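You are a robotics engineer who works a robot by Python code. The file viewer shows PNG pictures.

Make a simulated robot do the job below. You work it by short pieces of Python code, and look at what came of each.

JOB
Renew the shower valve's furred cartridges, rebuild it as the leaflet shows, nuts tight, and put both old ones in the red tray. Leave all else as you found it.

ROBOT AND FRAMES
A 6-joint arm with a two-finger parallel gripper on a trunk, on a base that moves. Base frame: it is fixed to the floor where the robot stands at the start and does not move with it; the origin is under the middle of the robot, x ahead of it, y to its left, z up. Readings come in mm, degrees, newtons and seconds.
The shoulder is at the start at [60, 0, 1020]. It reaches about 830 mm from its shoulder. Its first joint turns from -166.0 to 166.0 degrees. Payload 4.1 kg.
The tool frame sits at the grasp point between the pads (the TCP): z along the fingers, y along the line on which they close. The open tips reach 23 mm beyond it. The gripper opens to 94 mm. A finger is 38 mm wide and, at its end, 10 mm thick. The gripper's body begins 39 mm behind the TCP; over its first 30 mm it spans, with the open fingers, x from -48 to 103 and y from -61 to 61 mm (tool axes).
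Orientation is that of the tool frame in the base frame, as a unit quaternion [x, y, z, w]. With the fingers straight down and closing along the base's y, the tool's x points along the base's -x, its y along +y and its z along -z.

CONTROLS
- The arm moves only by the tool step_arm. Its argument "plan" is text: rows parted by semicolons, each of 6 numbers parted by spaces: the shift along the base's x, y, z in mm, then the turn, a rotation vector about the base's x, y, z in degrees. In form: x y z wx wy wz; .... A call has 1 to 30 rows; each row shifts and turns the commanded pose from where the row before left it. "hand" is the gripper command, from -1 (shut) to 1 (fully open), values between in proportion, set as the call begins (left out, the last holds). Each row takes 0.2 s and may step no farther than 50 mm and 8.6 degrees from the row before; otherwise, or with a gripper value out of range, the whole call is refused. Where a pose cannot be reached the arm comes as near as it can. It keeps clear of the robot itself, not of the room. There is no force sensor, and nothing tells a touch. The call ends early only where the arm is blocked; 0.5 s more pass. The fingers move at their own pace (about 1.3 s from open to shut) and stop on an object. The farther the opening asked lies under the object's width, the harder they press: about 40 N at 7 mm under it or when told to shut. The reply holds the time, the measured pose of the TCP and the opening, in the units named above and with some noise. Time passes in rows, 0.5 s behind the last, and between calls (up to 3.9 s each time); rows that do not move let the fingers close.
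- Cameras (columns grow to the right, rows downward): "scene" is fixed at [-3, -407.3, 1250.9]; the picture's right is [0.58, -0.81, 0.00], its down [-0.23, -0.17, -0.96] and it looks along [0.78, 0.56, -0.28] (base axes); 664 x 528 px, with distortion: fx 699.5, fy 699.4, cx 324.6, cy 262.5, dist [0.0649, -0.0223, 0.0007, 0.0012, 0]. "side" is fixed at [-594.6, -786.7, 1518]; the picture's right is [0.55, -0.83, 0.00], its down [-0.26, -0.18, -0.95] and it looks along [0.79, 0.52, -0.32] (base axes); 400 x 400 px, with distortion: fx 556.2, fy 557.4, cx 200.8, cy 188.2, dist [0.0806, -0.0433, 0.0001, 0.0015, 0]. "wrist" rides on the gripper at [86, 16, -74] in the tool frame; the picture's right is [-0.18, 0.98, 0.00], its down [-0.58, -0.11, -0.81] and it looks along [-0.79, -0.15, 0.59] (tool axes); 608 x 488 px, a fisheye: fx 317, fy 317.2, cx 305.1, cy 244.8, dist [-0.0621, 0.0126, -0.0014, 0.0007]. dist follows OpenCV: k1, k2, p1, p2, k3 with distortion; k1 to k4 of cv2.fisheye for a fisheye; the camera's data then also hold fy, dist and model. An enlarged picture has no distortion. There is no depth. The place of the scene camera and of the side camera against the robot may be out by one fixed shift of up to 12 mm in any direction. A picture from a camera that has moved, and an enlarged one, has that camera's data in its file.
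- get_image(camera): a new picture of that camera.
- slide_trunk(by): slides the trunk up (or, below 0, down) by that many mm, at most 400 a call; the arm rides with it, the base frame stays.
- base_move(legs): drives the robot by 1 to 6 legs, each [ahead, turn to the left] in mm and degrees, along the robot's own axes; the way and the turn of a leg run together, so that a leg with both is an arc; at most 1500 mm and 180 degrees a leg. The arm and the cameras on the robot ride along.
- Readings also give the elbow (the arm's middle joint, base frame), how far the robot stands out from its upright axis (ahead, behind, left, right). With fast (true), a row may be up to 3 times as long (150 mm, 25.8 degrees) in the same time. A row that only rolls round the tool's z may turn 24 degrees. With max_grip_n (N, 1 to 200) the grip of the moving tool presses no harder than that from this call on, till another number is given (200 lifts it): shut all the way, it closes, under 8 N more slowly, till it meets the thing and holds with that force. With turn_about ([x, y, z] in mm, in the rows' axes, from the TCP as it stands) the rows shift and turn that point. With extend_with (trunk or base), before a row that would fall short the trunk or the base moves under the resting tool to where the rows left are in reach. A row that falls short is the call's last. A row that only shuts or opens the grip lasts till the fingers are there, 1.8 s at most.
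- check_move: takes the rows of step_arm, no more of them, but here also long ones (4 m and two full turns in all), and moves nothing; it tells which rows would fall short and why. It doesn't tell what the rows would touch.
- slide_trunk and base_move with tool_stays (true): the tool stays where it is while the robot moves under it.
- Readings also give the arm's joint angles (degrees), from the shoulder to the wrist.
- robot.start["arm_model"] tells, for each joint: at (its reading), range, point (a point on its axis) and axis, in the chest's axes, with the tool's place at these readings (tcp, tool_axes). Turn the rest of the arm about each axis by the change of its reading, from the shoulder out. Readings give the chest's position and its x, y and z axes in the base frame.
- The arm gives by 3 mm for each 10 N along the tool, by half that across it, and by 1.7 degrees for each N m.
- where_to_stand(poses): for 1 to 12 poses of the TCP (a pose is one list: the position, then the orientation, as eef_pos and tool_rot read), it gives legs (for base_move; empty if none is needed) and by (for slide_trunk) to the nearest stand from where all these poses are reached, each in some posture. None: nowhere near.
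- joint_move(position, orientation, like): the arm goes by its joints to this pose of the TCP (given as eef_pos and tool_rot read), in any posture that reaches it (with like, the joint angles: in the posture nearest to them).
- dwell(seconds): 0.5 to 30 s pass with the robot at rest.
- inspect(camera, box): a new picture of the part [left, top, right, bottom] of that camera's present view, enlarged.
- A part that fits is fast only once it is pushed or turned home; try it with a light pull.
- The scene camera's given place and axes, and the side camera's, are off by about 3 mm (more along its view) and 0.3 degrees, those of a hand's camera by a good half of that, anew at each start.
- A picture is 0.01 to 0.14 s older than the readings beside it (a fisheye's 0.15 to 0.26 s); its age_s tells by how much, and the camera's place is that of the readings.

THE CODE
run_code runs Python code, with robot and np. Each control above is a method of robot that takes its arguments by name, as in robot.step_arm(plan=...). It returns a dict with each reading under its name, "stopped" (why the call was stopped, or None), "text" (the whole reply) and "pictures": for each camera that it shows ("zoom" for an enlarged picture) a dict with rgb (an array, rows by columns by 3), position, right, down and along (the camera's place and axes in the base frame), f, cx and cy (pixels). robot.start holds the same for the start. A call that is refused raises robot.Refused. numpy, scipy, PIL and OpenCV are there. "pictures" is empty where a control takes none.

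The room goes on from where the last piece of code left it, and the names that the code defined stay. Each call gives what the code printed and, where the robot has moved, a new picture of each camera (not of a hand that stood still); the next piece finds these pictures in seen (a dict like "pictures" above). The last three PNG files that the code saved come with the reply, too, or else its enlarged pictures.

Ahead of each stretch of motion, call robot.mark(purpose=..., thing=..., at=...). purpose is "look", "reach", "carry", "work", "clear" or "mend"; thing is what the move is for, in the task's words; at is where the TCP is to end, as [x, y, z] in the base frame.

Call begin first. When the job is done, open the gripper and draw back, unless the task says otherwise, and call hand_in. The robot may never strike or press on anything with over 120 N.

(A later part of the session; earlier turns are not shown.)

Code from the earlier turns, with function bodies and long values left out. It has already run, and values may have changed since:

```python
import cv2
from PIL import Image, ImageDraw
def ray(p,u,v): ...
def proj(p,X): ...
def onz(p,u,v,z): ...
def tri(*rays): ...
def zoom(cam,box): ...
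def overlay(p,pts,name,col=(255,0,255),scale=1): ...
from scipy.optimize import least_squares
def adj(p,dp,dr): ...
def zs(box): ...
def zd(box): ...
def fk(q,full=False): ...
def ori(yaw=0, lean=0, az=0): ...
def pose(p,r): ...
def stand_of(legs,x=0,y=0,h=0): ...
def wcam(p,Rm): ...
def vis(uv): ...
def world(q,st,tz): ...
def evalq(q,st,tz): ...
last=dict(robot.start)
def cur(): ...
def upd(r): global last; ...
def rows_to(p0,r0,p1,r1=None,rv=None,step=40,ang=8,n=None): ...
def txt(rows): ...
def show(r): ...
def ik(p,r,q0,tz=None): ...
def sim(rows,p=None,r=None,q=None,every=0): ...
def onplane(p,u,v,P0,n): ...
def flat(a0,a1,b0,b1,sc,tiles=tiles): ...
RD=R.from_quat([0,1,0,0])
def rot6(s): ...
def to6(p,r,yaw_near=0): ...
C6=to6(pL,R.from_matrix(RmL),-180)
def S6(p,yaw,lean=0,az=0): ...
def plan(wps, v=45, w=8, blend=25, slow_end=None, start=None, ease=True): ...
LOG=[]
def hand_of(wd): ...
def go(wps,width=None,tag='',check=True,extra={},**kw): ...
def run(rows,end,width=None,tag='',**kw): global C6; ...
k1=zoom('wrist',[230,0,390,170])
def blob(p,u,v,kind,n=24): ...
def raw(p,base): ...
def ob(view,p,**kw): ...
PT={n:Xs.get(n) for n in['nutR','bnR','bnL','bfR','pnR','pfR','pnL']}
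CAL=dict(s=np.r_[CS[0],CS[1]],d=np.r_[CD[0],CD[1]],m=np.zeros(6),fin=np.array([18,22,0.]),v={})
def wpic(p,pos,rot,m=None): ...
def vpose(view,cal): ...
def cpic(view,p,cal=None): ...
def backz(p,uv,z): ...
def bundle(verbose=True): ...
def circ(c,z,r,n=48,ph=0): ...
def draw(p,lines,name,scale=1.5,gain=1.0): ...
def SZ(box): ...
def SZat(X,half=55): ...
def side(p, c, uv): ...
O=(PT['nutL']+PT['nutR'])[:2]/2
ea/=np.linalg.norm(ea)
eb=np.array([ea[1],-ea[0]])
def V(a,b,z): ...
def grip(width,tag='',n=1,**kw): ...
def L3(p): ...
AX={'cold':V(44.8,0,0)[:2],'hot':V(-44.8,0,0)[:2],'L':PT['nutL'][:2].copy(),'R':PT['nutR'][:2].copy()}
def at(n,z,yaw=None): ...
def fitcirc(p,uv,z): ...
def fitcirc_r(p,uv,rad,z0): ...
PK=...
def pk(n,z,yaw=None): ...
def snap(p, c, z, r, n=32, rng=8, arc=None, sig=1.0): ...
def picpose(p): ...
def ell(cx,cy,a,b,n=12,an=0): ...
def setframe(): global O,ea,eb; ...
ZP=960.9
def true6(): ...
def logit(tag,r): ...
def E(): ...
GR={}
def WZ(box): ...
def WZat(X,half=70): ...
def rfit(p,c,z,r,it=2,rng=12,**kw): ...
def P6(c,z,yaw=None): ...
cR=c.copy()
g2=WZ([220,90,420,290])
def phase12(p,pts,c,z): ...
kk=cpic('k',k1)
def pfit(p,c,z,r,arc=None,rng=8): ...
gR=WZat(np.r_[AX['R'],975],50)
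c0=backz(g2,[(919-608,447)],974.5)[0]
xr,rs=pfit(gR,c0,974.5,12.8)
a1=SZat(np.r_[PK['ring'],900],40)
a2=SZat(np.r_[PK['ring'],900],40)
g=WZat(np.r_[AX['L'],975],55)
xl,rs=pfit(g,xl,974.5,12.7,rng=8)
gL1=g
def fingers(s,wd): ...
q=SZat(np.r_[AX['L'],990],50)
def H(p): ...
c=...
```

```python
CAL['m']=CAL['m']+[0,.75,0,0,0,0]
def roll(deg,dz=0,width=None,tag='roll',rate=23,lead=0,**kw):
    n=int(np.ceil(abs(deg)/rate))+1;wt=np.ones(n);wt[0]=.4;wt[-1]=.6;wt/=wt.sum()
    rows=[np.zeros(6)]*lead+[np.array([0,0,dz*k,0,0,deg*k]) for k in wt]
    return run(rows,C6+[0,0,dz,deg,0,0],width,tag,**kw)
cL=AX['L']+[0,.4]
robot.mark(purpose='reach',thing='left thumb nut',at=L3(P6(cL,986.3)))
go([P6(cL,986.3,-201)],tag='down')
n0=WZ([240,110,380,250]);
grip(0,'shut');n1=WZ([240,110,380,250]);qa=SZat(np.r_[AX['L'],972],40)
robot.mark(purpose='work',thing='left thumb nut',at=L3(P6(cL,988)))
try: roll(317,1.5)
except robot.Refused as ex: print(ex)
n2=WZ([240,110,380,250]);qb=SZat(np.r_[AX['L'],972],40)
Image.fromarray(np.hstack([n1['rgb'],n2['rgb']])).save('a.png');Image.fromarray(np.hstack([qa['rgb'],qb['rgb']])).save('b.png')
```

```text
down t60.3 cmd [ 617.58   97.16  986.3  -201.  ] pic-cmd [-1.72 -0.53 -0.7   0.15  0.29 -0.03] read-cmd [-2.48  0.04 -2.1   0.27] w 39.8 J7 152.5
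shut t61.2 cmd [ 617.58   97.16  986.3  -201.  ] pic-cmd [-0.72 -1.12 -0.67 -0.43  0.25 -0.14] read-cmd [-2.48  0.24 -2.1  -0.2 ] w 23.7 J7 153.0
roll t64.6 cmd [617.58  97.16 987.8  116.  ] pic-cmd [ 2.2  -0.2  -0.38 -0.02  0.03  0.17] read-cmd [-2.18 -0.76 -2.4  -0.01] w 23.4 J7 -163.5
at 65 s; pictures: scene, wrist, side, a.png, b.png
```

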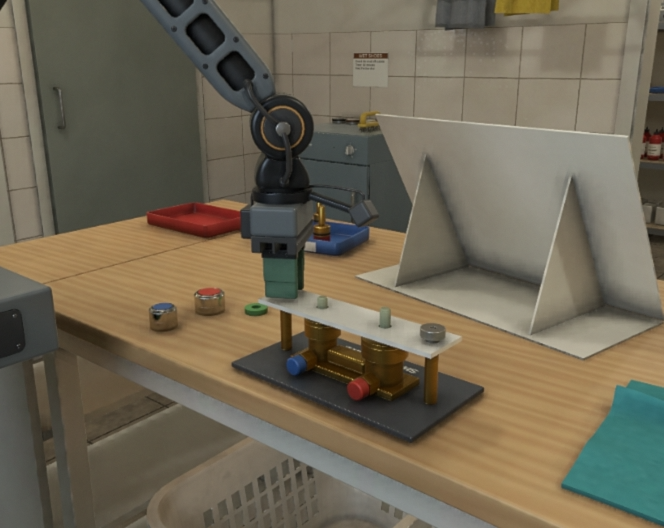

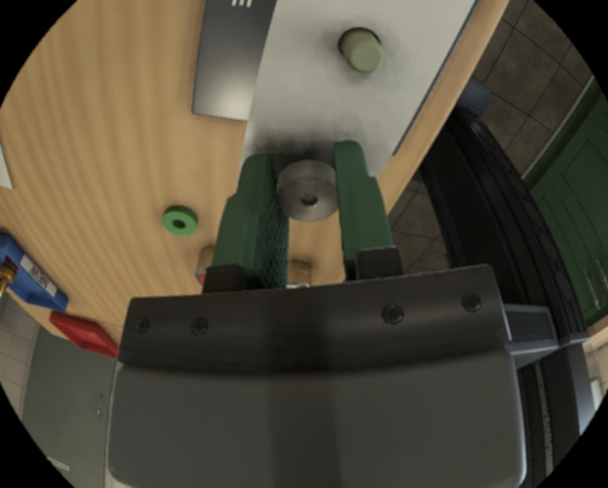

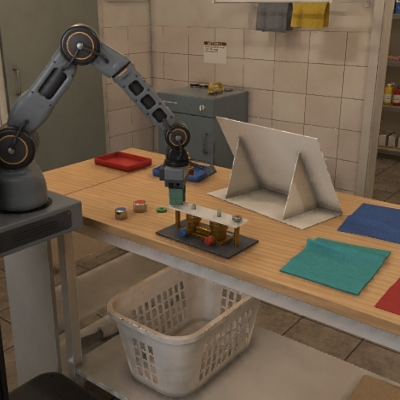

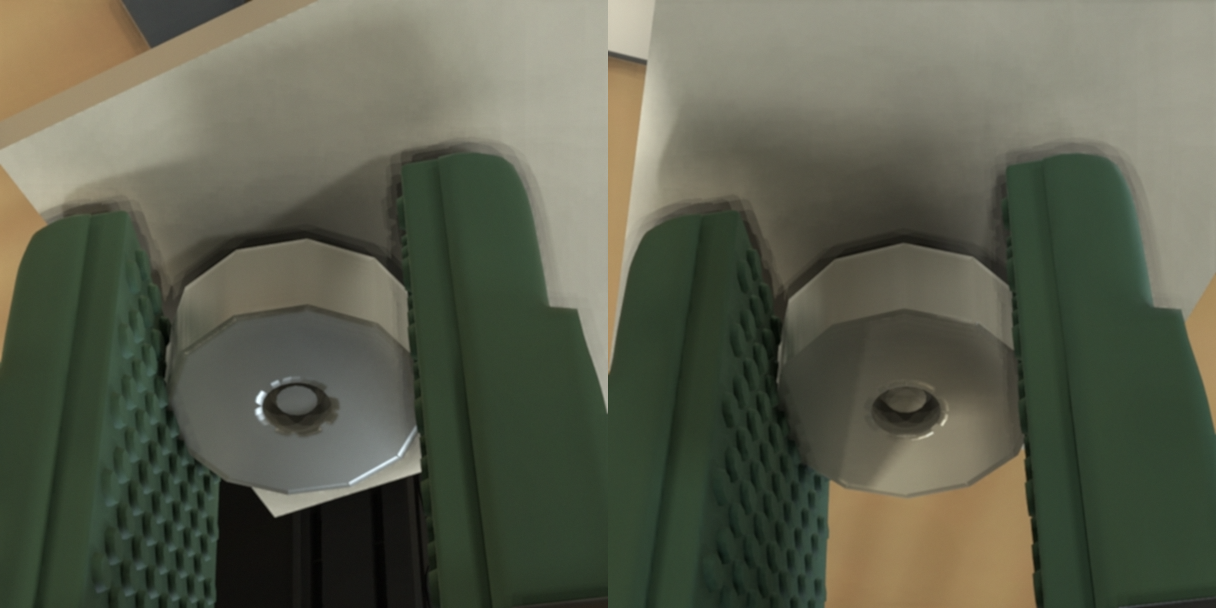

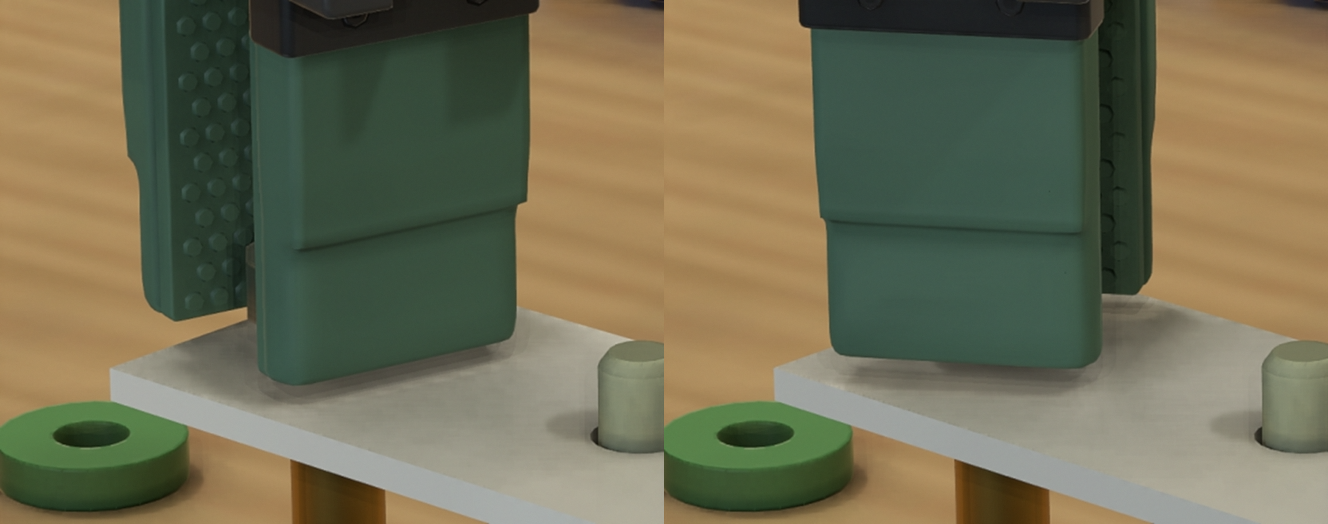

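```python
def shift(a,b,box,rng=60):
    x0,y0,x1,y1=box;A=cv2.cvtColor(a['rgb'],cv2.COLOR_RGB2GRAY).astype(np.float32);B=cv2.cvtColor(b['rgb'],cv2.COLOR_RGB2GRAY).astype(np.float32)
    X0,Y0=max(0,x0-15),max(0,y0-rng);M=cv2.matchTemplate(B[Y0:y1+15,X0:x1+15],A[y0:y1,x0:x1],cv2.TM_CCOEFF_NORMED)
    j,i=np.unravel_index(M.argmax(),M.shape);sub=lambda l,c,r:.5*(l-r)/(l-2*c+r)
    du=i+X0-x0+(sub(*M[j,i-1:i+2]) if 0<i<M.shape[1]-1 else 0);dv=j+Y0-y0+(sub(*M[j-1:j+2,i]) if 0<j<M.shape[0]-1 else 0)
    return np.array([du,dv,M.max()])
def pxz(p,X): return (proj(p,X)-proj(p,np.array(X)+[0,0,1]))[0,1]
qL_a=qb
grip(34,'open');qo=SZat(np.r_[AX['L'],972],40);no=WZ([240,110,380,250])
print('hand after opening',shift(qb,qo,(140,5,440,40)))
roll(-330,-0.6,tag='back');nb=WZ([240,110,380,250]);qk=SZat(np.r_[AX['L'],972],40)
grip(0,'shut')
roll(330,3.0)
n3=WZ([240,110,380,250]);qc=SZat(np.r_[AX['L'],972],40)
s=shift(qL_a,qc,(150,180,480,330));print(s,-s[1]/pxz(qc,np.r_[AX['L'],972]))
for p in(no,nb):
    x_,rs=pfit(p,cL,975.3,12.7,rng=10);print(x_,rs,x_[:2]-cL)
Image.fromarray(np.hstack([no['rgb'],nb['rgb'],n3['rgb']])).save('a.png');Image.fromarray(np.hstack([qk['rgb'],qc['rgb']])).save('b.png')
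```

```text
open t65.3 cmd [617.58  97.16 987.8  116.  ] pic-cmd [ 0.21 -0.79  0.1  -0.04  0.04  0.12] read-cmd [-1.68  0.04  0.8  -0.01] w 34.2 J7 -163.6
hand after opening [-6.92  3.24  0.97]
back t68.9 cmd [ 617.58   97.16  987.2  -214.  ] pic-cmd [ 0.17 -0.68 -0.27 -0.37 -0.06 -0.01] read-cmd [-2.28  0.64 -1.8  -0.33] w 34.2 J7 166.5
shut t69.9 cmd [ 617.58   97.16  987.2  -214.  ] pic-cmd [ 0.3  -0.44 -0.35 -0.37 -0.03 -0.02] read-cmd [-2.18  0.94 -1.9  -0.33] w 24.2 J7 166.5
roll t73.5 cmd [617.58  97.16 990.2  116.  ] pic-cmd [-0.85 -1.06 -1.04 -0.03  0.07 -0.08] read-cmd [-2.28  0.14 -3.1  -0.01] w 24.2 J7 -164.0
[-1.71 -9.61  0.96] 1.4736246897267258
[616.97  98.55   1.42  12.68] 0.0760428364181358 [-0.61  1.39]
[616.93  97.85  28.22  12.59] 0.052255690549032785 [-0.65  0.68]
at 74 s; pictures: scene, wrist, side, a.png, b.png
```

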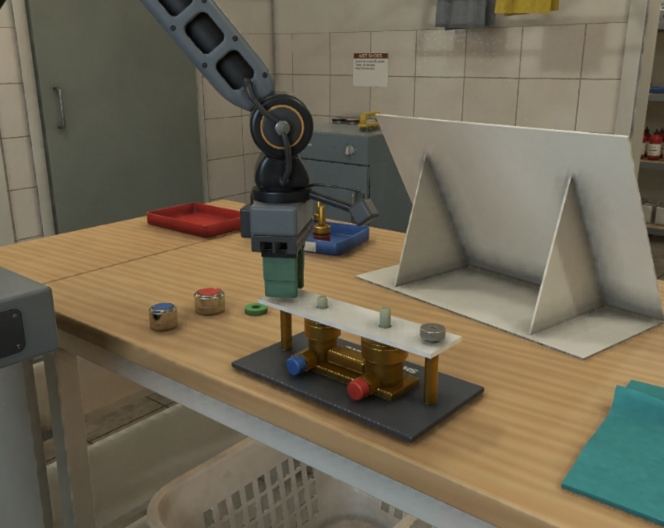

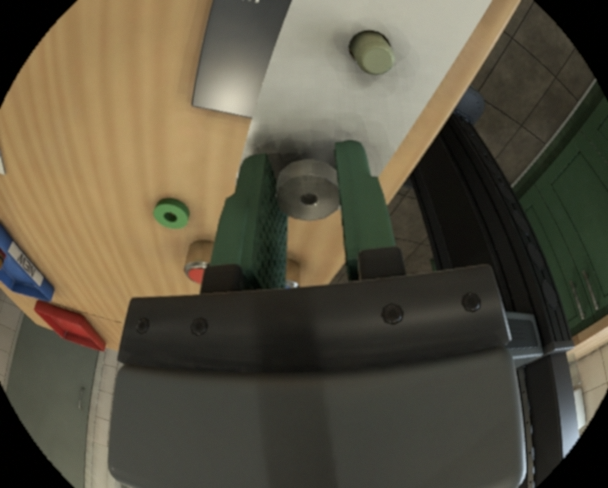

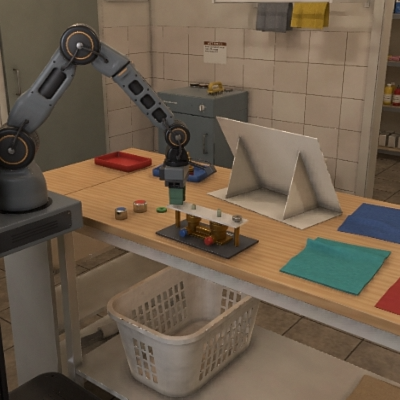

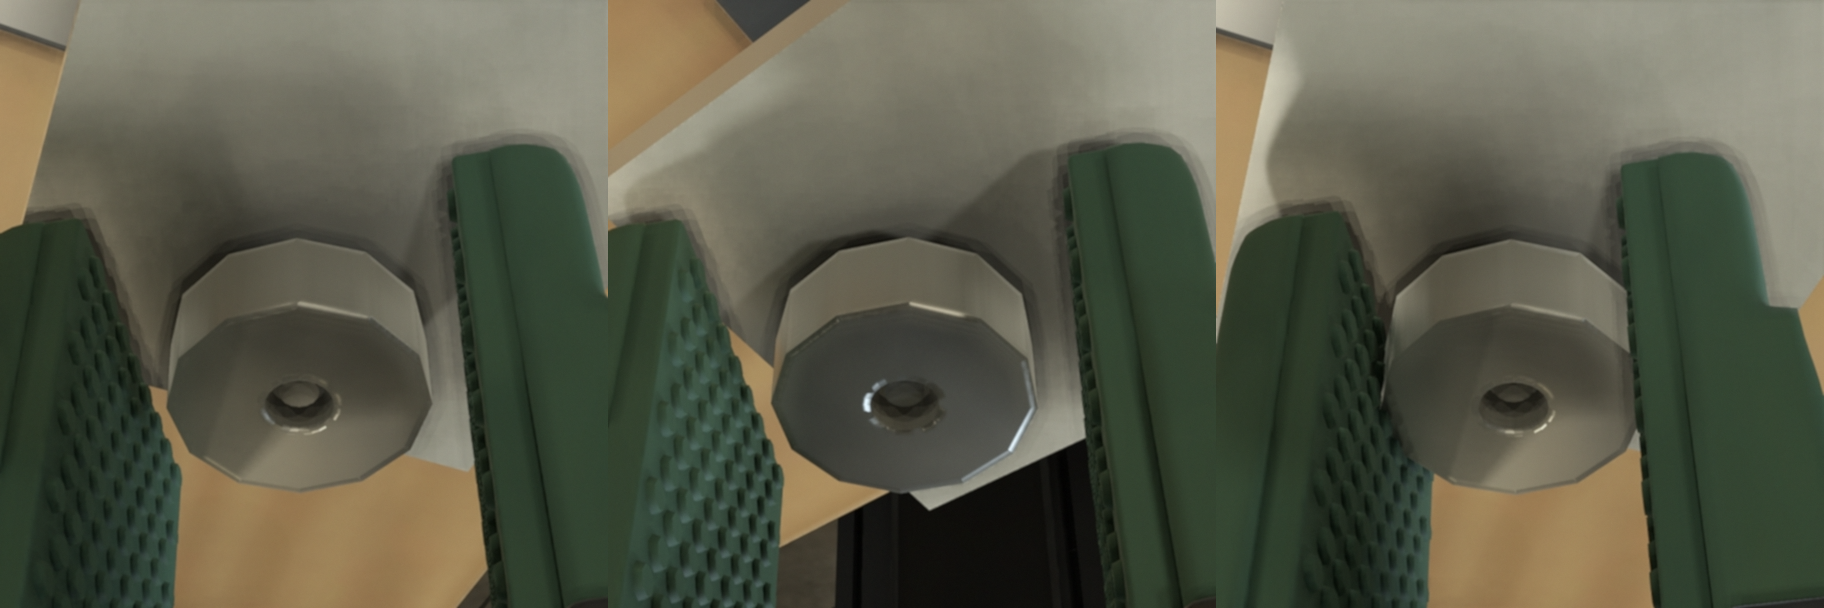

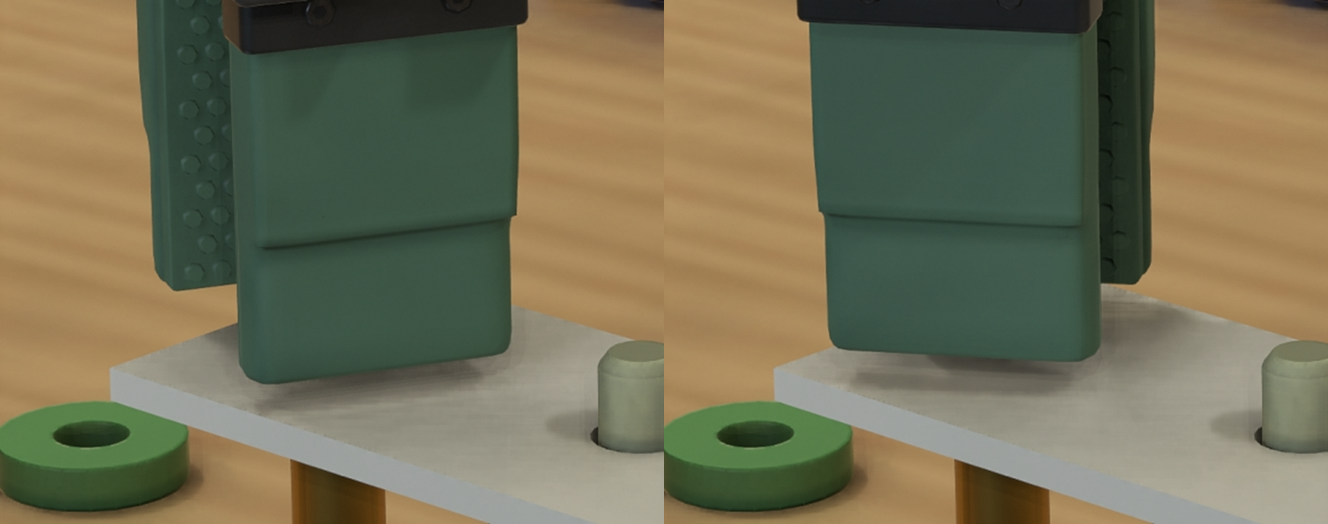

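```python
def roll(deg,dz=0,width=None,tag='roll',rate=23.5,lead=0,**kw):
    n=int(np.ceil(abs(deg)/rate-1.25))+2;wt=np.ones(n);wt[0]=.6;wt[-2]=.5;wt[-1]=.15;wt/=wt.sum()
    while abs(deg)*wt.max()>rate+.3:
        wt=np.insert(wt,1,wt.max());wt/=wt.sum()
    rows=[np.zeros(6)]*lead+[np.array([0,0,dz*k,0,0,deg*k]) for k in wt]
    return run(rows,C6+[0,0,dz,deg,0,0],width,tag,**kw)
prev=SZat(np.r_[AX['L'],972],40);print(shift(qc,prev,(150,180,480,330)))
turnedL=647;k=2;pics=[]
for it in range(3):
    zg=986.3+0.87*k
    grip(34,'open');roll(-330,zg-C6[2],tag='back');grip(0,'shut');roll(330,3.4);k+=1;turnedL+=330
    q=SZat(np.r_[AX['L'],972],40);s=shift(prev,q,(150,180,480,330));rise=-s[1]/pxz(q,np.r_[AX['L'],972]);print('stroke',k,'rise',rise,s);prev=q
    pics.append(WZ([240,110,380,250])['rgb'])
    if rise>1.7: break
Image.fromarray(np.hstack(pics)).save('a.png');Image.fromarray(q['rgb']).save('b.png')
```

```text
[-0.01  0.    1.  ]
open t74.3 cmd [617.58  97.16 990.2  116.  ] pic-cmd [-1.56 -1.09  0.52  0.01  0.05 -0.12] read-cmd [-1.18  0.14 -0.2  -0.01] w 34.4 J7 -164.0
back t78.0 cmd [ 617.58   97.16  988.04 -214.  ] pic-cmd [-1.51  0.38 -0.39 -0.55 -0.08  0.13] read-cmd [-1.48  0.34 -1.84 -0.44] w 34.4 J7 167.0
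shut t78.7 cmd [ 617.58   97.16  988.04 -214.  ] pic-cmd [-0.37 -0.33  0.31  0.02 -0.    0.32] read-cmd [-1.58  0.24 -1.94  0.03] w 24.6 J7 166.5
roll t82.2 cmd [617.58  97.16 991.44 116.  ] pic-cmd [ 0.78  0.71 -3.59 -0.18  0.15  0.06] read-cmd [-1.98  0.64 -4.74 -0.27] w 24.6 J7 -163.6
stroke 3 rise 0.055838101593268845 [-5.27 -0.36  0.98]
open t82.9 cmd [617.58  97.16 991.44 116.  ] pic-cmd [ 0.46 -1.94 -1.33 -0.05  0.23  0.17] read-cmd [-0.98 -1.46 -1.84 -0.01] w 33.6 J7 -163.8
back t86.5 cmd [ 617.58   97.16  988.91 -214.  ] pic-cmd [-0.34 -1.07 -2.53 -0.45 -0.12 -0.08] read-cmd [-2.18  0.54 -3.31 -0.44] w 33.6 J7 166.5
shut t87.5 cmd [ 617.58   97.16  988.91 -214.  ] pic-cmd [-0.38 -0.93 -2.54 -0.41 -0.13 -0.09] read-cmd [-2.08  0.64 -3.31 -0.44] w 23.0 J7 166.5
roll t91.1 cmd [617.58  97.16 992.31 116.  ] pic-cmd [-0.09 -0.88 -2.13 -0.    0.06  0.23] read-cmd [-2.18  0.24 -2.41  0.15] w 23.0 J7 -163.7
stroke 4 rise 1.6378523819146955 [  5.5  -10.68   0.93]
open t91.8 cmd [617.58  97.16 992.31 116.  ] pic-cmd [-0.73 -0.09 -0.35 -0.01  0.12  0.18] read-cmd [-1.58  0.44 -2.21 -0.01] w 34.0 J7 -163.7
back t95.3 cmd [ 617.58   97.16  989.78 -214.  ] pic-cmd [ 0.78 -0.95 -2.52 -0.31  0.1  -0.14] read-cmd [-1.38  0.94 -3.68 -0.19] w 34.0 J7 166.2
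shut t96.1 cmd [ 617.58   97.16  989.78 -214.  ] pic-cmd [ 0.74 -0.89 -2.52 -0.27  0.1  -0.14] read-cmd [-1.48  0.94 -3.68 -0.19] w 24.2 J7 166.1
roll t99.6 cmd [617.58  97.16 993.18 116.  ] pic-cmd [ 0.51 -0.48 -2.3  -0.15  0.17 -0.15] read-cmd [-2.58 -0.56 -4.18 -0.11] w 24.2 J7 -163.9
stroke 5 rise 0.395084498963787 [-1.51 -2.58  0.97]
at 100 s; pictures: scene, wrist, side, a.png, b.png
```

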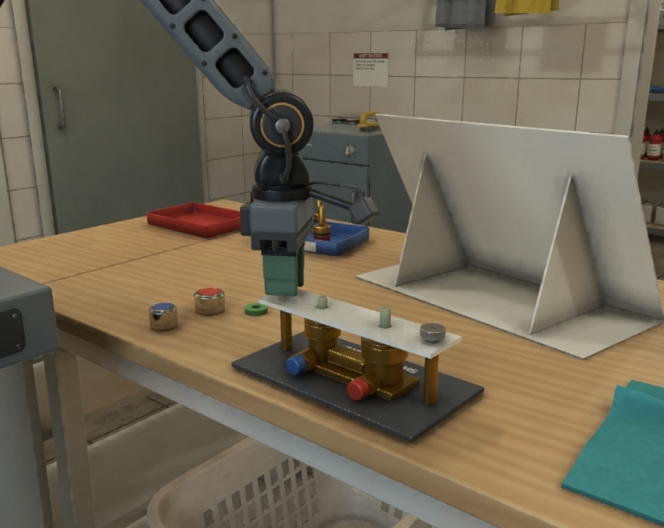

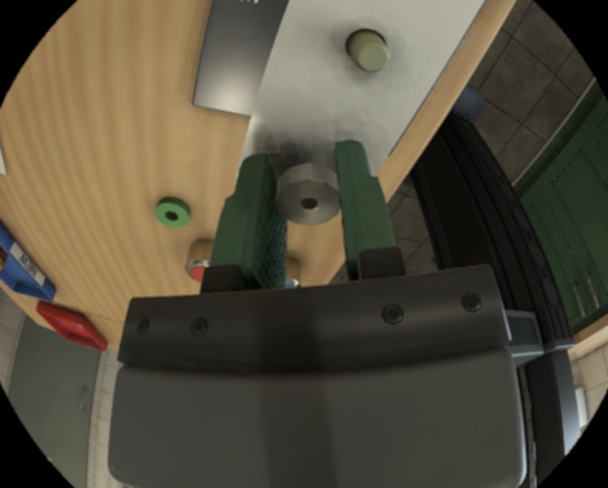

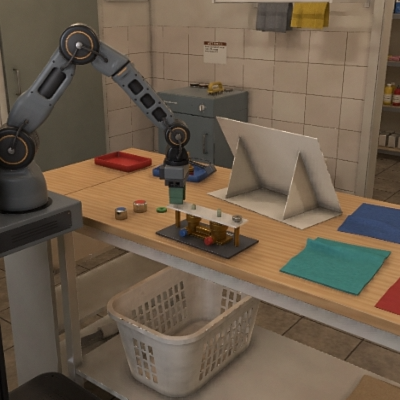

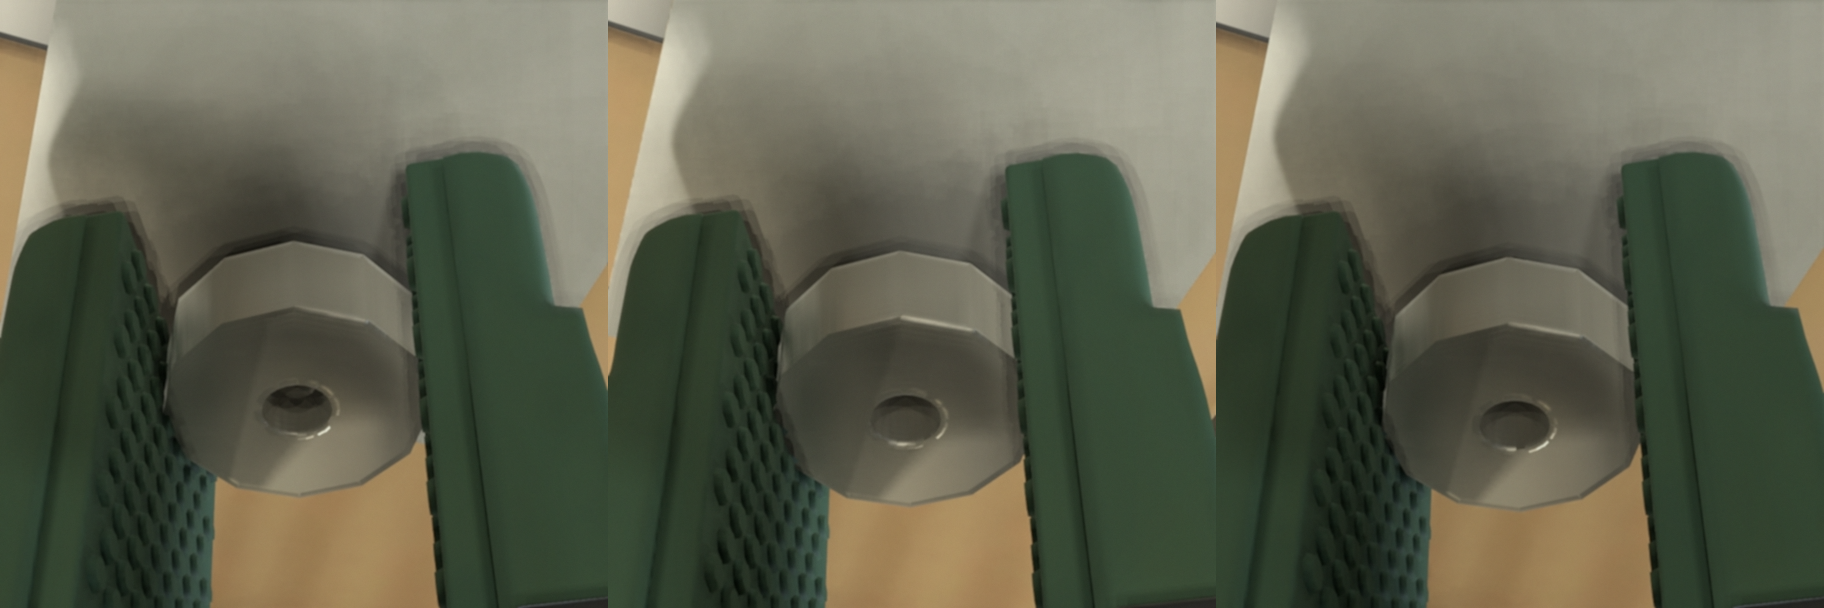

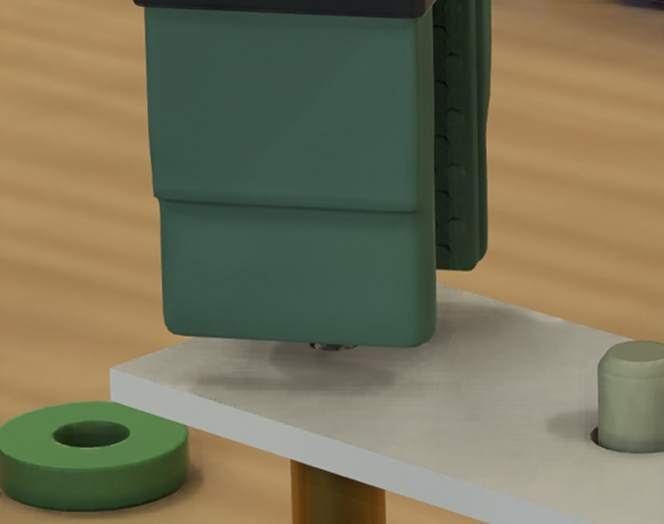

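```python
print(true6()-C6)
q=SZat(np.r_[AX['L'],972],40)
draw(q,fingers(C6,last['grip_width'])+[circ(AX['L'],ZP,3.5)],'a.png',gain=1.3)
qd=cpic('d',zoom('side',[160,185,200,220]));draw(qd,fingers(C6,last['grip_width'])+[circ(AX['L'],ZP,3.5)],'b.png',scale=2,gain=1.3)
g=WZ([250,0,420,130]);c,res=rfit(g,AX['cold'],ZP,7,rng=20,arc=(20,200));print(c-AX['cold'],res)
draw(g,[circ(AX['cold'],ZP,7),circ(AX['cold'],973,4.5)],'c.png')
for l in LOG[-22:]: print(l['tag'],l['cmd'][2].round(1),l['meas'][2]+2.2,l['cam'][2].round(1),l['J'])
```

```text
[ 0.51 -0.48 -2.3  -0.15  0.17 -0.15]
[0.48 2.16] 0.2791562588230212
park 904.6 906.8000000000001 906.1 [19.7, 41.1, 0.0, 110.9, 0.1, 28.1, 70.1]
open 904.6 904.4000000000001 902.9 [19.6, 41.2, 0.0, 110.9, 0.0, 27.9, 70.2]
pre L 1012.0 1011.4000000000001 1011.8 [41.7, 26.8, 0.0, 110.9, 0.5, 42.5, 152.7]
down 986.3 986.4000000000001 985.6 [41.7, 29.9, 0.0, 111.4, 0.5, 38.8, 152.5]
shut 986.3 986.4000000000001 985.6 [41.7, 29.9, 0.0, 111.4, 0.5, 38.8, 153.0]
roll 987.8 987.6 987.4 [41.5, 29.8, 0.0, 111.5, -0.1, 38.8, -163.5]
open 987.8 990.8000000000001 987.9 [41.5, 29.7, 0.0, 111.4, -0.1, 38.9, -163.6]
back 987.2 987.6 986.9 [41.6, 29.7, 0.0, 111.5, 0.1, 38.7, 166.5]
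shut 987.2 987.5 986.8 [41.6, 29.7, 0.0, 111.5, 0.1, 38.7, 166.5]
roll 990.2 989.3000000000001 989.2 [41.6, 29.5, 0.0, 111.6, 0.3, 38.9, -164.0]
open 990.2 992.2 990.7 [41.6, 29.3, 0.0, 111.4, 0.3, 39.2, -164.0]
back 988.0 988.4000000000001 987.6 [41.5, 29.7, 0.0, 111.5, -0.2, 38.9, 167.0]
shut 988.0 988.3000000000001 988.4 [41.5, 29.7, 0.0, 111.5, -0.2, 38.9, 166.5]
roll 991.4 988.9000000000001 987.8 [41.5, 29.6, 0.0, 111.4, 0.1, 39.2, -163.6]
open 991.4 991.8000000000001 990.1 [41.6, 29.5, 0.0, 111.2, 0.0, 39.5, -163.8]
back 988.9 987.8000000000001 986.4 [41.6, 29.6, 0.0, 111.6, 0.2, 38.6, 166.5]
shut 988.9 987.8000000000001 986.4 [41.6, 29.6, 0.0, 111.6, 0.1, 38.6, 166.5]
roll 992.3 992.1 990.2 [41.5, 29.4, 0.0, 111.4, -0.1, 39.4, -163.7]
open 992.3 992.3000000000001 992.0 [41.6, 29.3, 0.0, 111.3, -0.1, 39.5, -163.7]
back 989.8 988.3000000000001 987.3 [41.6, 29.7, 0.0, 111.5, 0.3, 38.8, 166.2]
shut 989.8 988.3000000000001 987.3 [41.6, 29.7, 0.0, 111.5, 0.3, 38.8, 166.1]
roll 993.2 991.2 990.9 [41.6, 29.3, 0.0, 111.4, 0.2, 39.3, -163.9]
at 100 s; pictures: a.png, b.png, c.png
```

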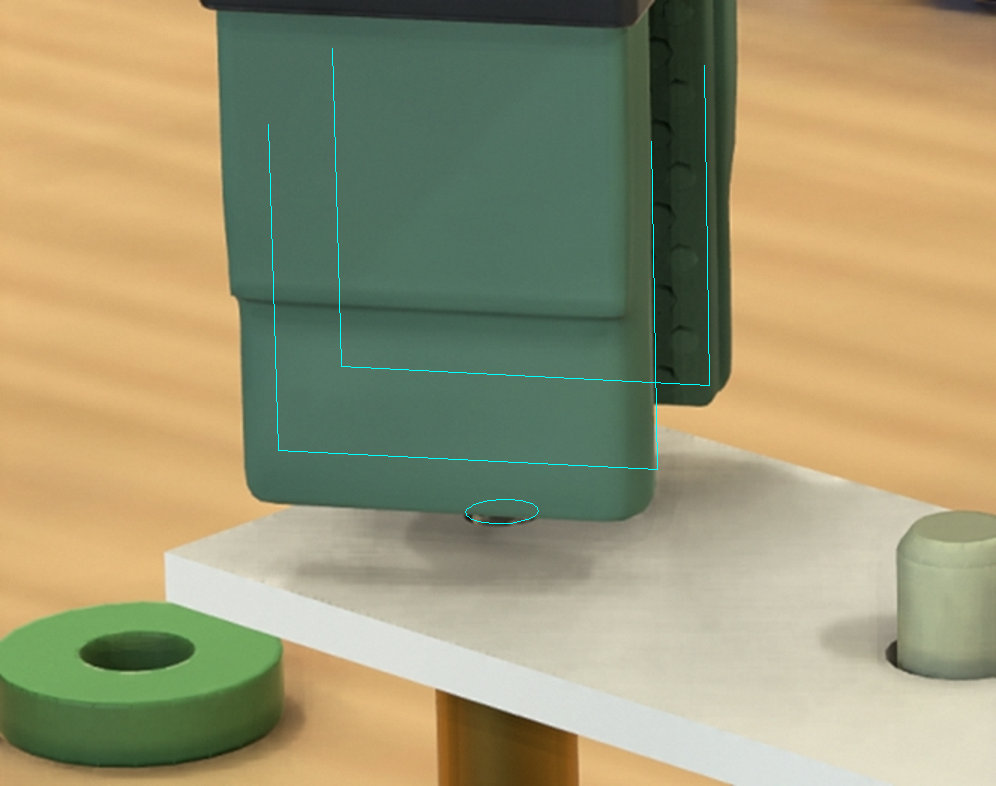

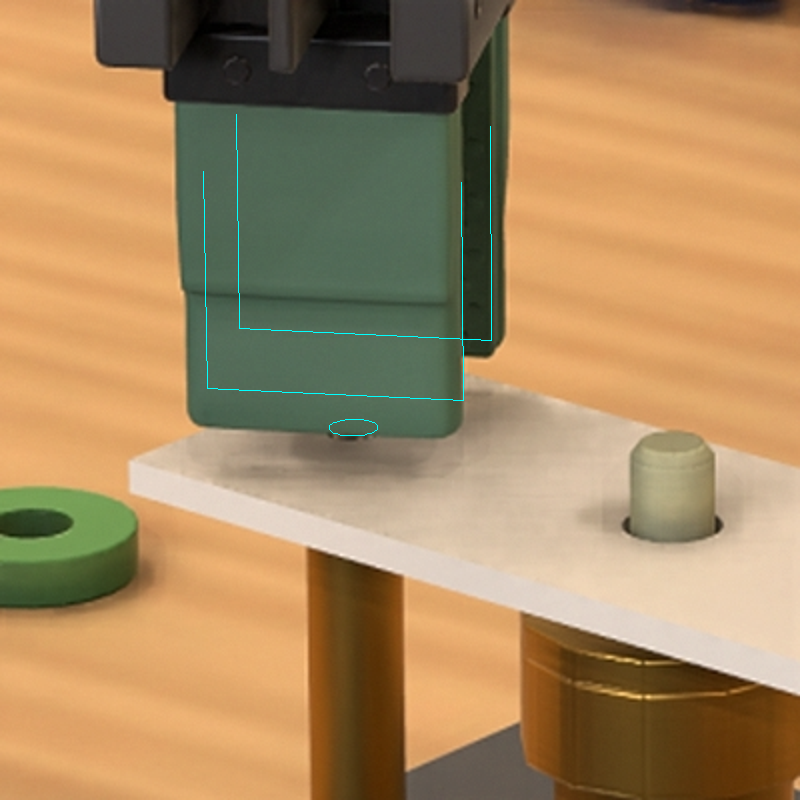

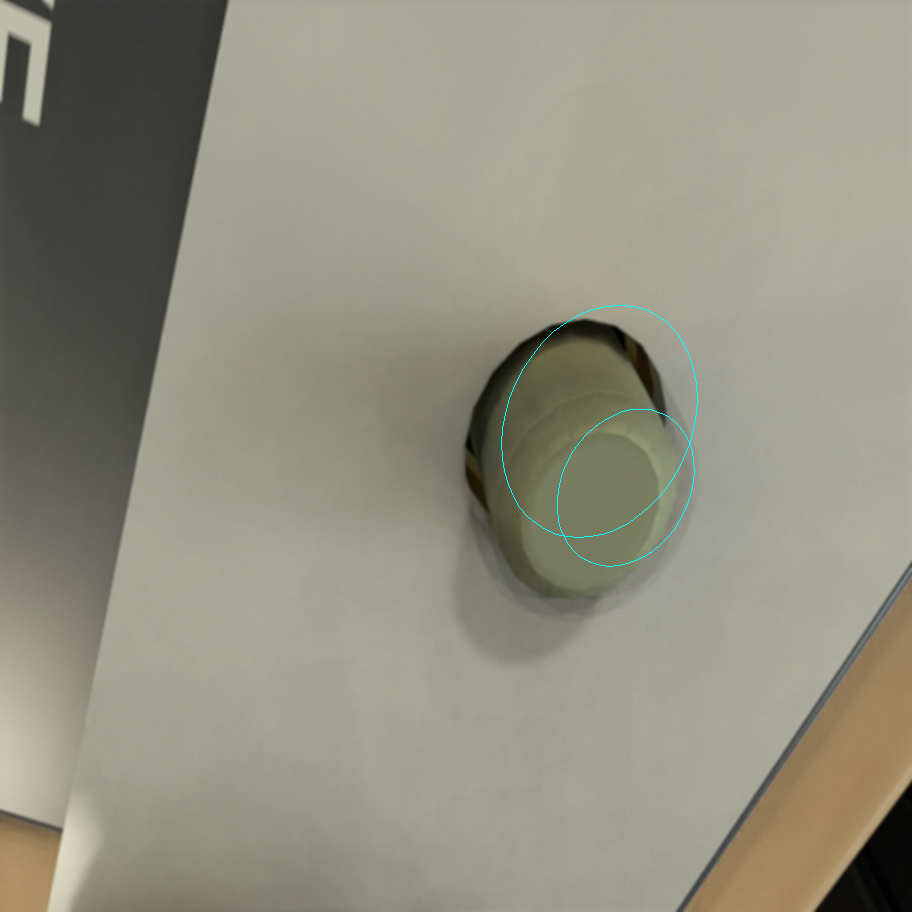

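```python
def rect(a,b,z): return np.array([V(-a,-b,z),V(a,-b,z),V(a,b,z),V(-a,b,z),V(-a,-b,z)])
def dense(L,n=12): return np.vstack([np.linspace(p,q,n) for p,q in zip(L[:-1],L[1:])])
for n in('pnR','pfR','pnL','bnR','bnL','bfR'): print(n,(PT[n][:2]-O)@ea,(PT[n][:2]-O)@eb)
def model(): return [dense(rect(121.8,29,ZP),60),dense(rect(128,69.5,889.6),60),circ(AX['cold'],ZP,7),circ(AX['cold'],973,4.5),circ(AX['hot'],ZP,7),circ(AX['hot'],981,4.5),circ(PK['ring'],890,16.8)]
p=zoom('wrist',[140,0,480,300]);print(p['age_s'])
g=wpic(p,C6[:3]-[0,0,2.3],picpose(p)[1])
def front(p,Ls): return [L[(L-p['position'])@p['along']>20] for L in Ls if ((L-p['position'])@p['along']>20).sum()>1]
draw(g,front(g,model()),'a.png',scale=1.7)
draw(gL1,front(gL1,model()),'b.png',scale=1)
```

```text
pnR -122.14980127219421 -29.16776531343215
pfR -122.10374208078385 28.792287811302774
pnL 121.47561006855564 -28.99726483350927
bnR -129.29985842728772 -69.87975787549385
bnL 127.43225293055517 -69.85921840654427
bfR -129.65096154969558 68.59029138925868
0.201
at 100 s; pictures: a.png, b.png
```

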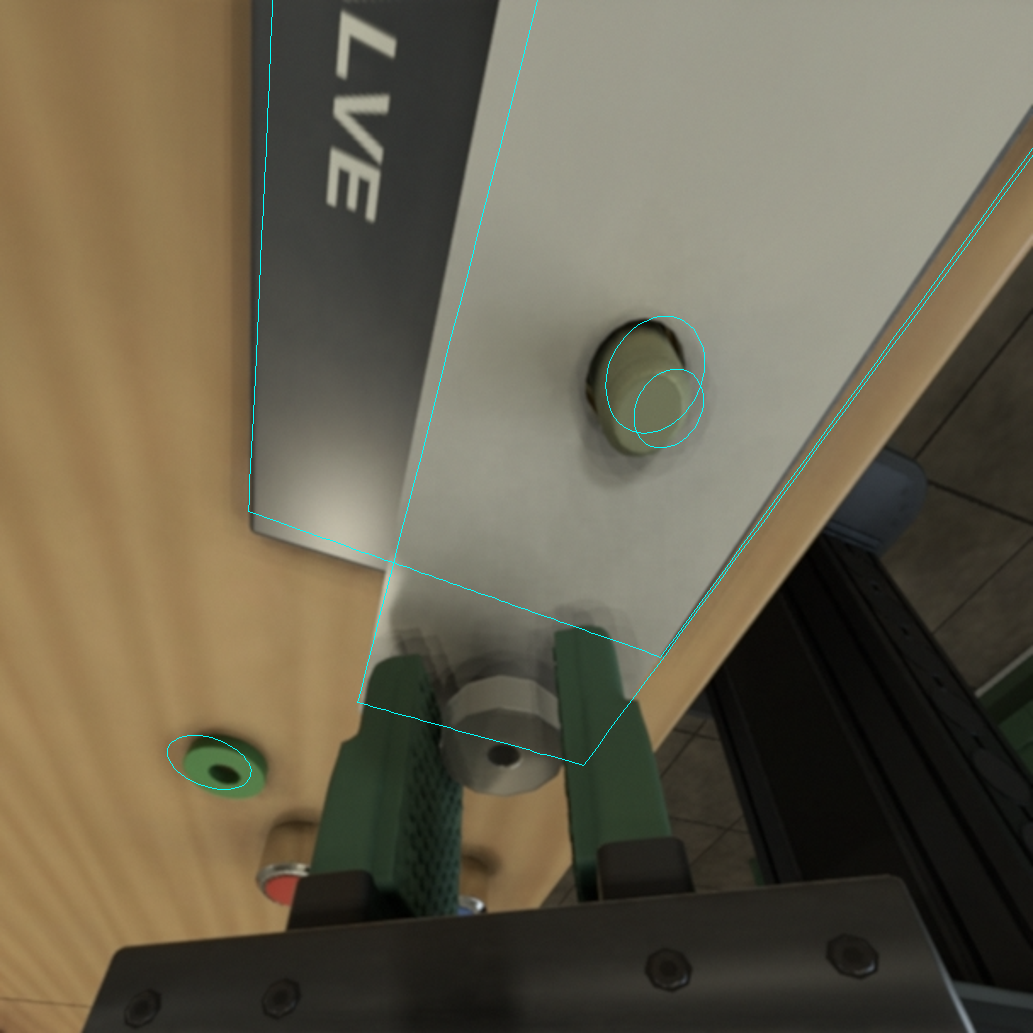

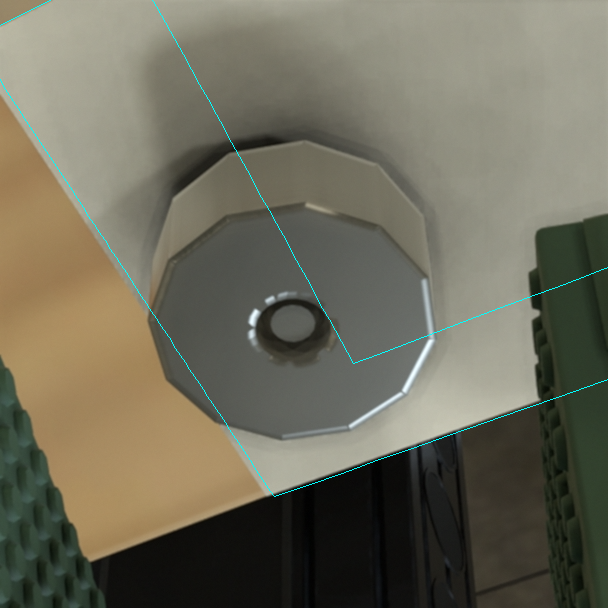

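```python
C6[2]-=2.2
def est():
    m=to6(*cur(),C6[3]);m[:3]+=[1.9,-.3,2.2];return (m+true6())/2
def go(wps,width=None,tag='',check=True,extra={},settle=0,K=0,**kw):
    global C6
    rows,Q=plan(wps,**kw)
    if check:
        _,_,qs,wr=sim(rows,C6[:3],rot6(C6))
        if wr>3: print('IK trouble',wr,qs.min(0),qs.max(0)); raise RuntimeError('ik')
    r=run(rows+[np.zeros(6)]*settle,Q[-1],width,tag,**extra)
    if K: C6[:3]+=K*(est()-C6)[:3]
    return r
robot.mark(purpose='work',thing='left thumb nut',at=L3(P6(cL,1012)))
go([P6(cL,1012,116)],v=5,tag='lift',settle=1)
n5=WZ([240,110,380,250]);q=SZat(np.r_[AX['L'],980],45)
draw(q,fingers(C6,last['grip_width'])+[circ(AX['L'],ZP,3.5),circ(AX['L'],973.5,2)],'a.png',gain=1.3)
draw(n5,[circ(AX['L'],ZP,3.5),circ(AX['L'],973.5,2),circ(AX['L'],973,3),circ(C6,C6[2]-9.5,12.7)],'b.png')
```

```text
lift t101.1 cmd [ 617.58   97.16 1012.    116.  ] pic-cmd [-0.1   0.25 -0.41 -0.22  0.01 -0.07] read-cmd [-1.58  0.44 -1.1  -0.17] w 24.2 J7 -163.7
at 101 s; pictures: scene, wrist, side, a.png, b.png
```

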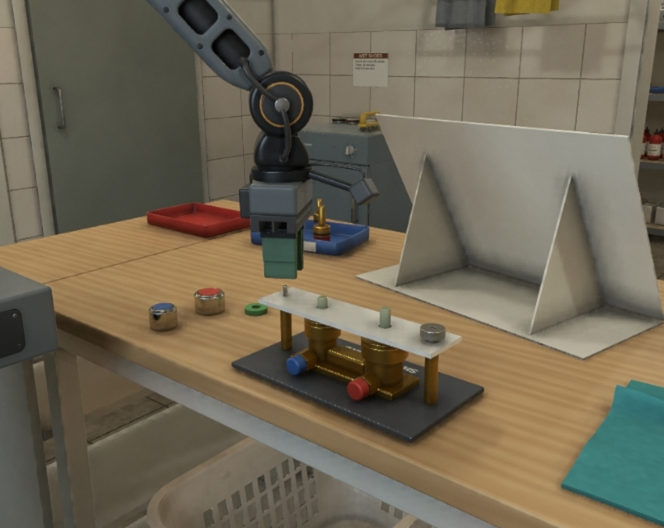

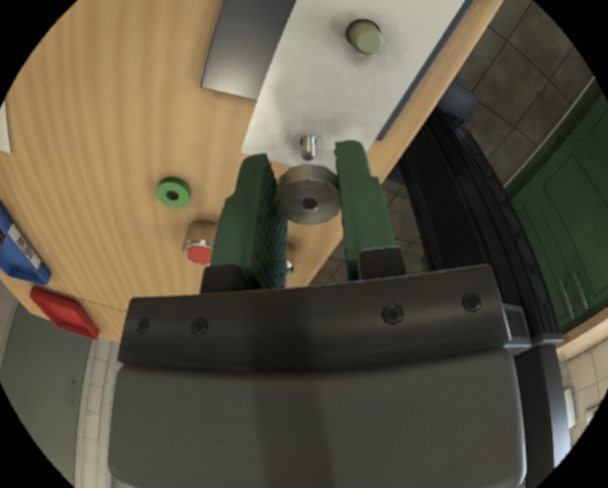

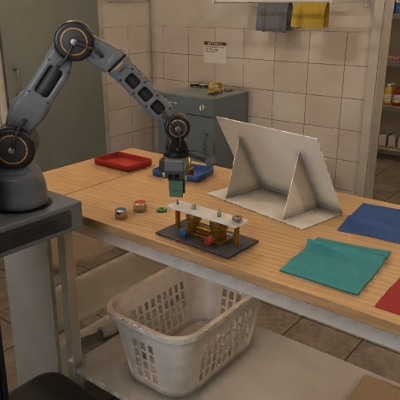

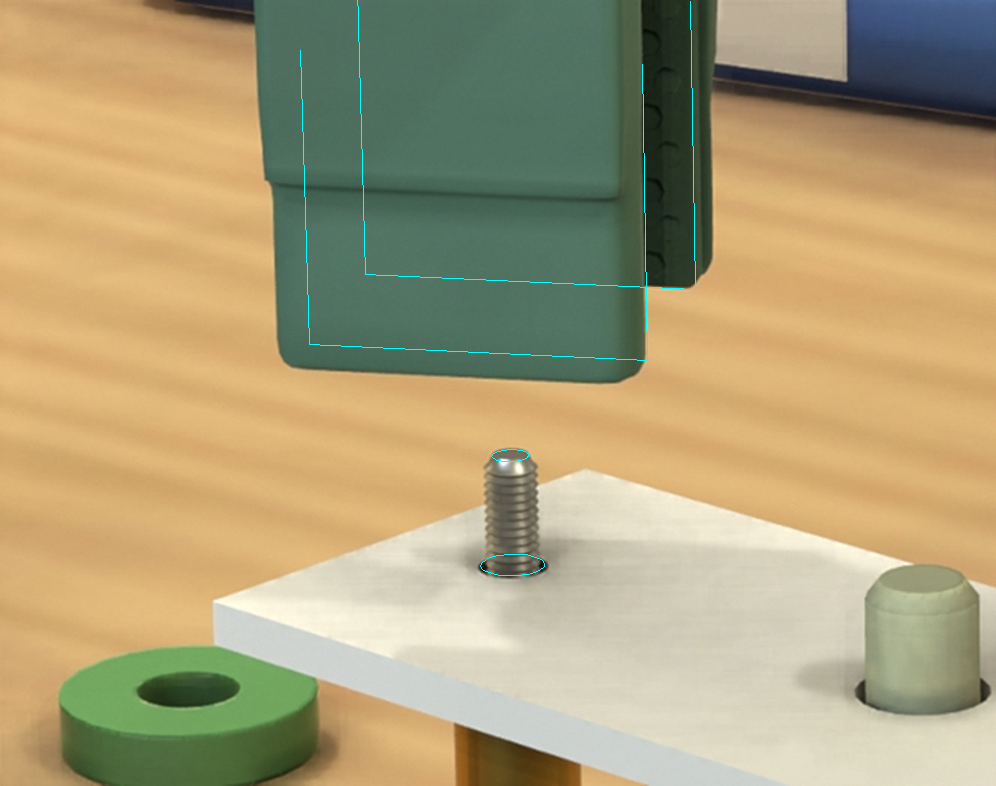

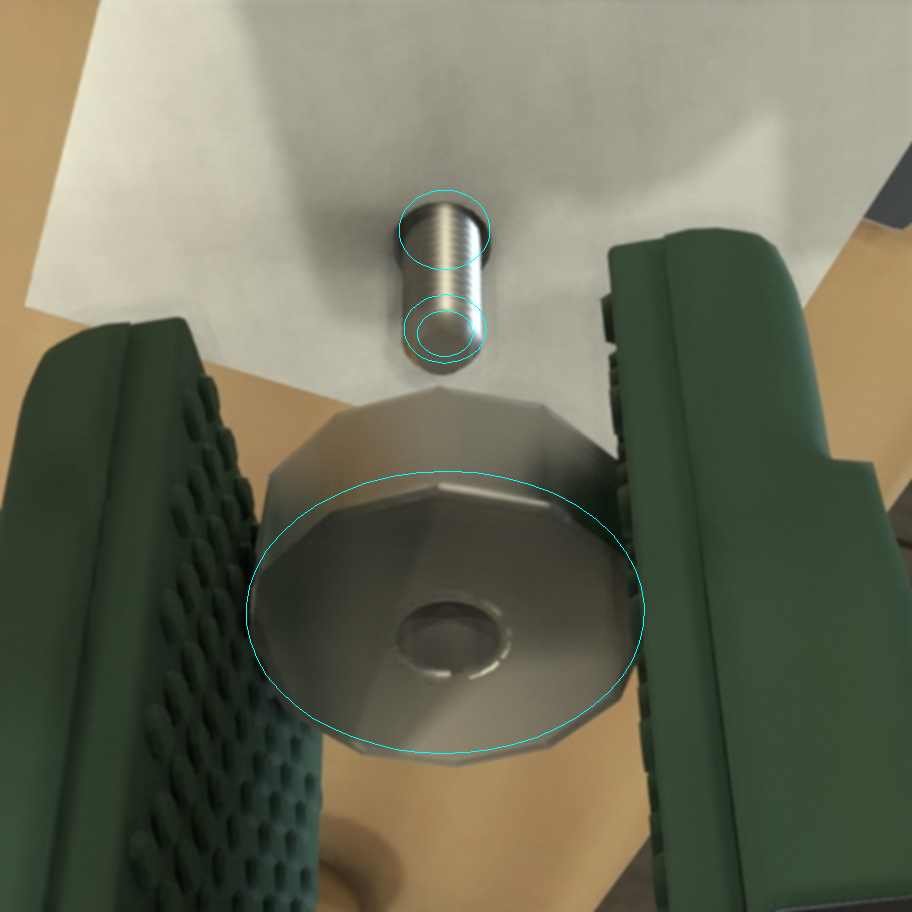

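```python
m1=WZ([190,0,400,180]);m2=WZ([145,160,245,280]);sA=SZat(V(150,30,930),80)
draw(m1,front(m1,model()),'a.png',scale=1.5)
draw(m2,[circ(PK['ring'],890,16.8),circ(PK['red'],911.5,15.9)],'b.png',scale=1.5)
draw(sA,[circ(PK['ring'],890,16.8),circ(PK['red'],911.5,15.9),circ(AX['cold'],973,4.5)],'c.png',scale=1.5)
qS=q
```

```text
at 101 s; pictures: a.png, b.png, c.png
```

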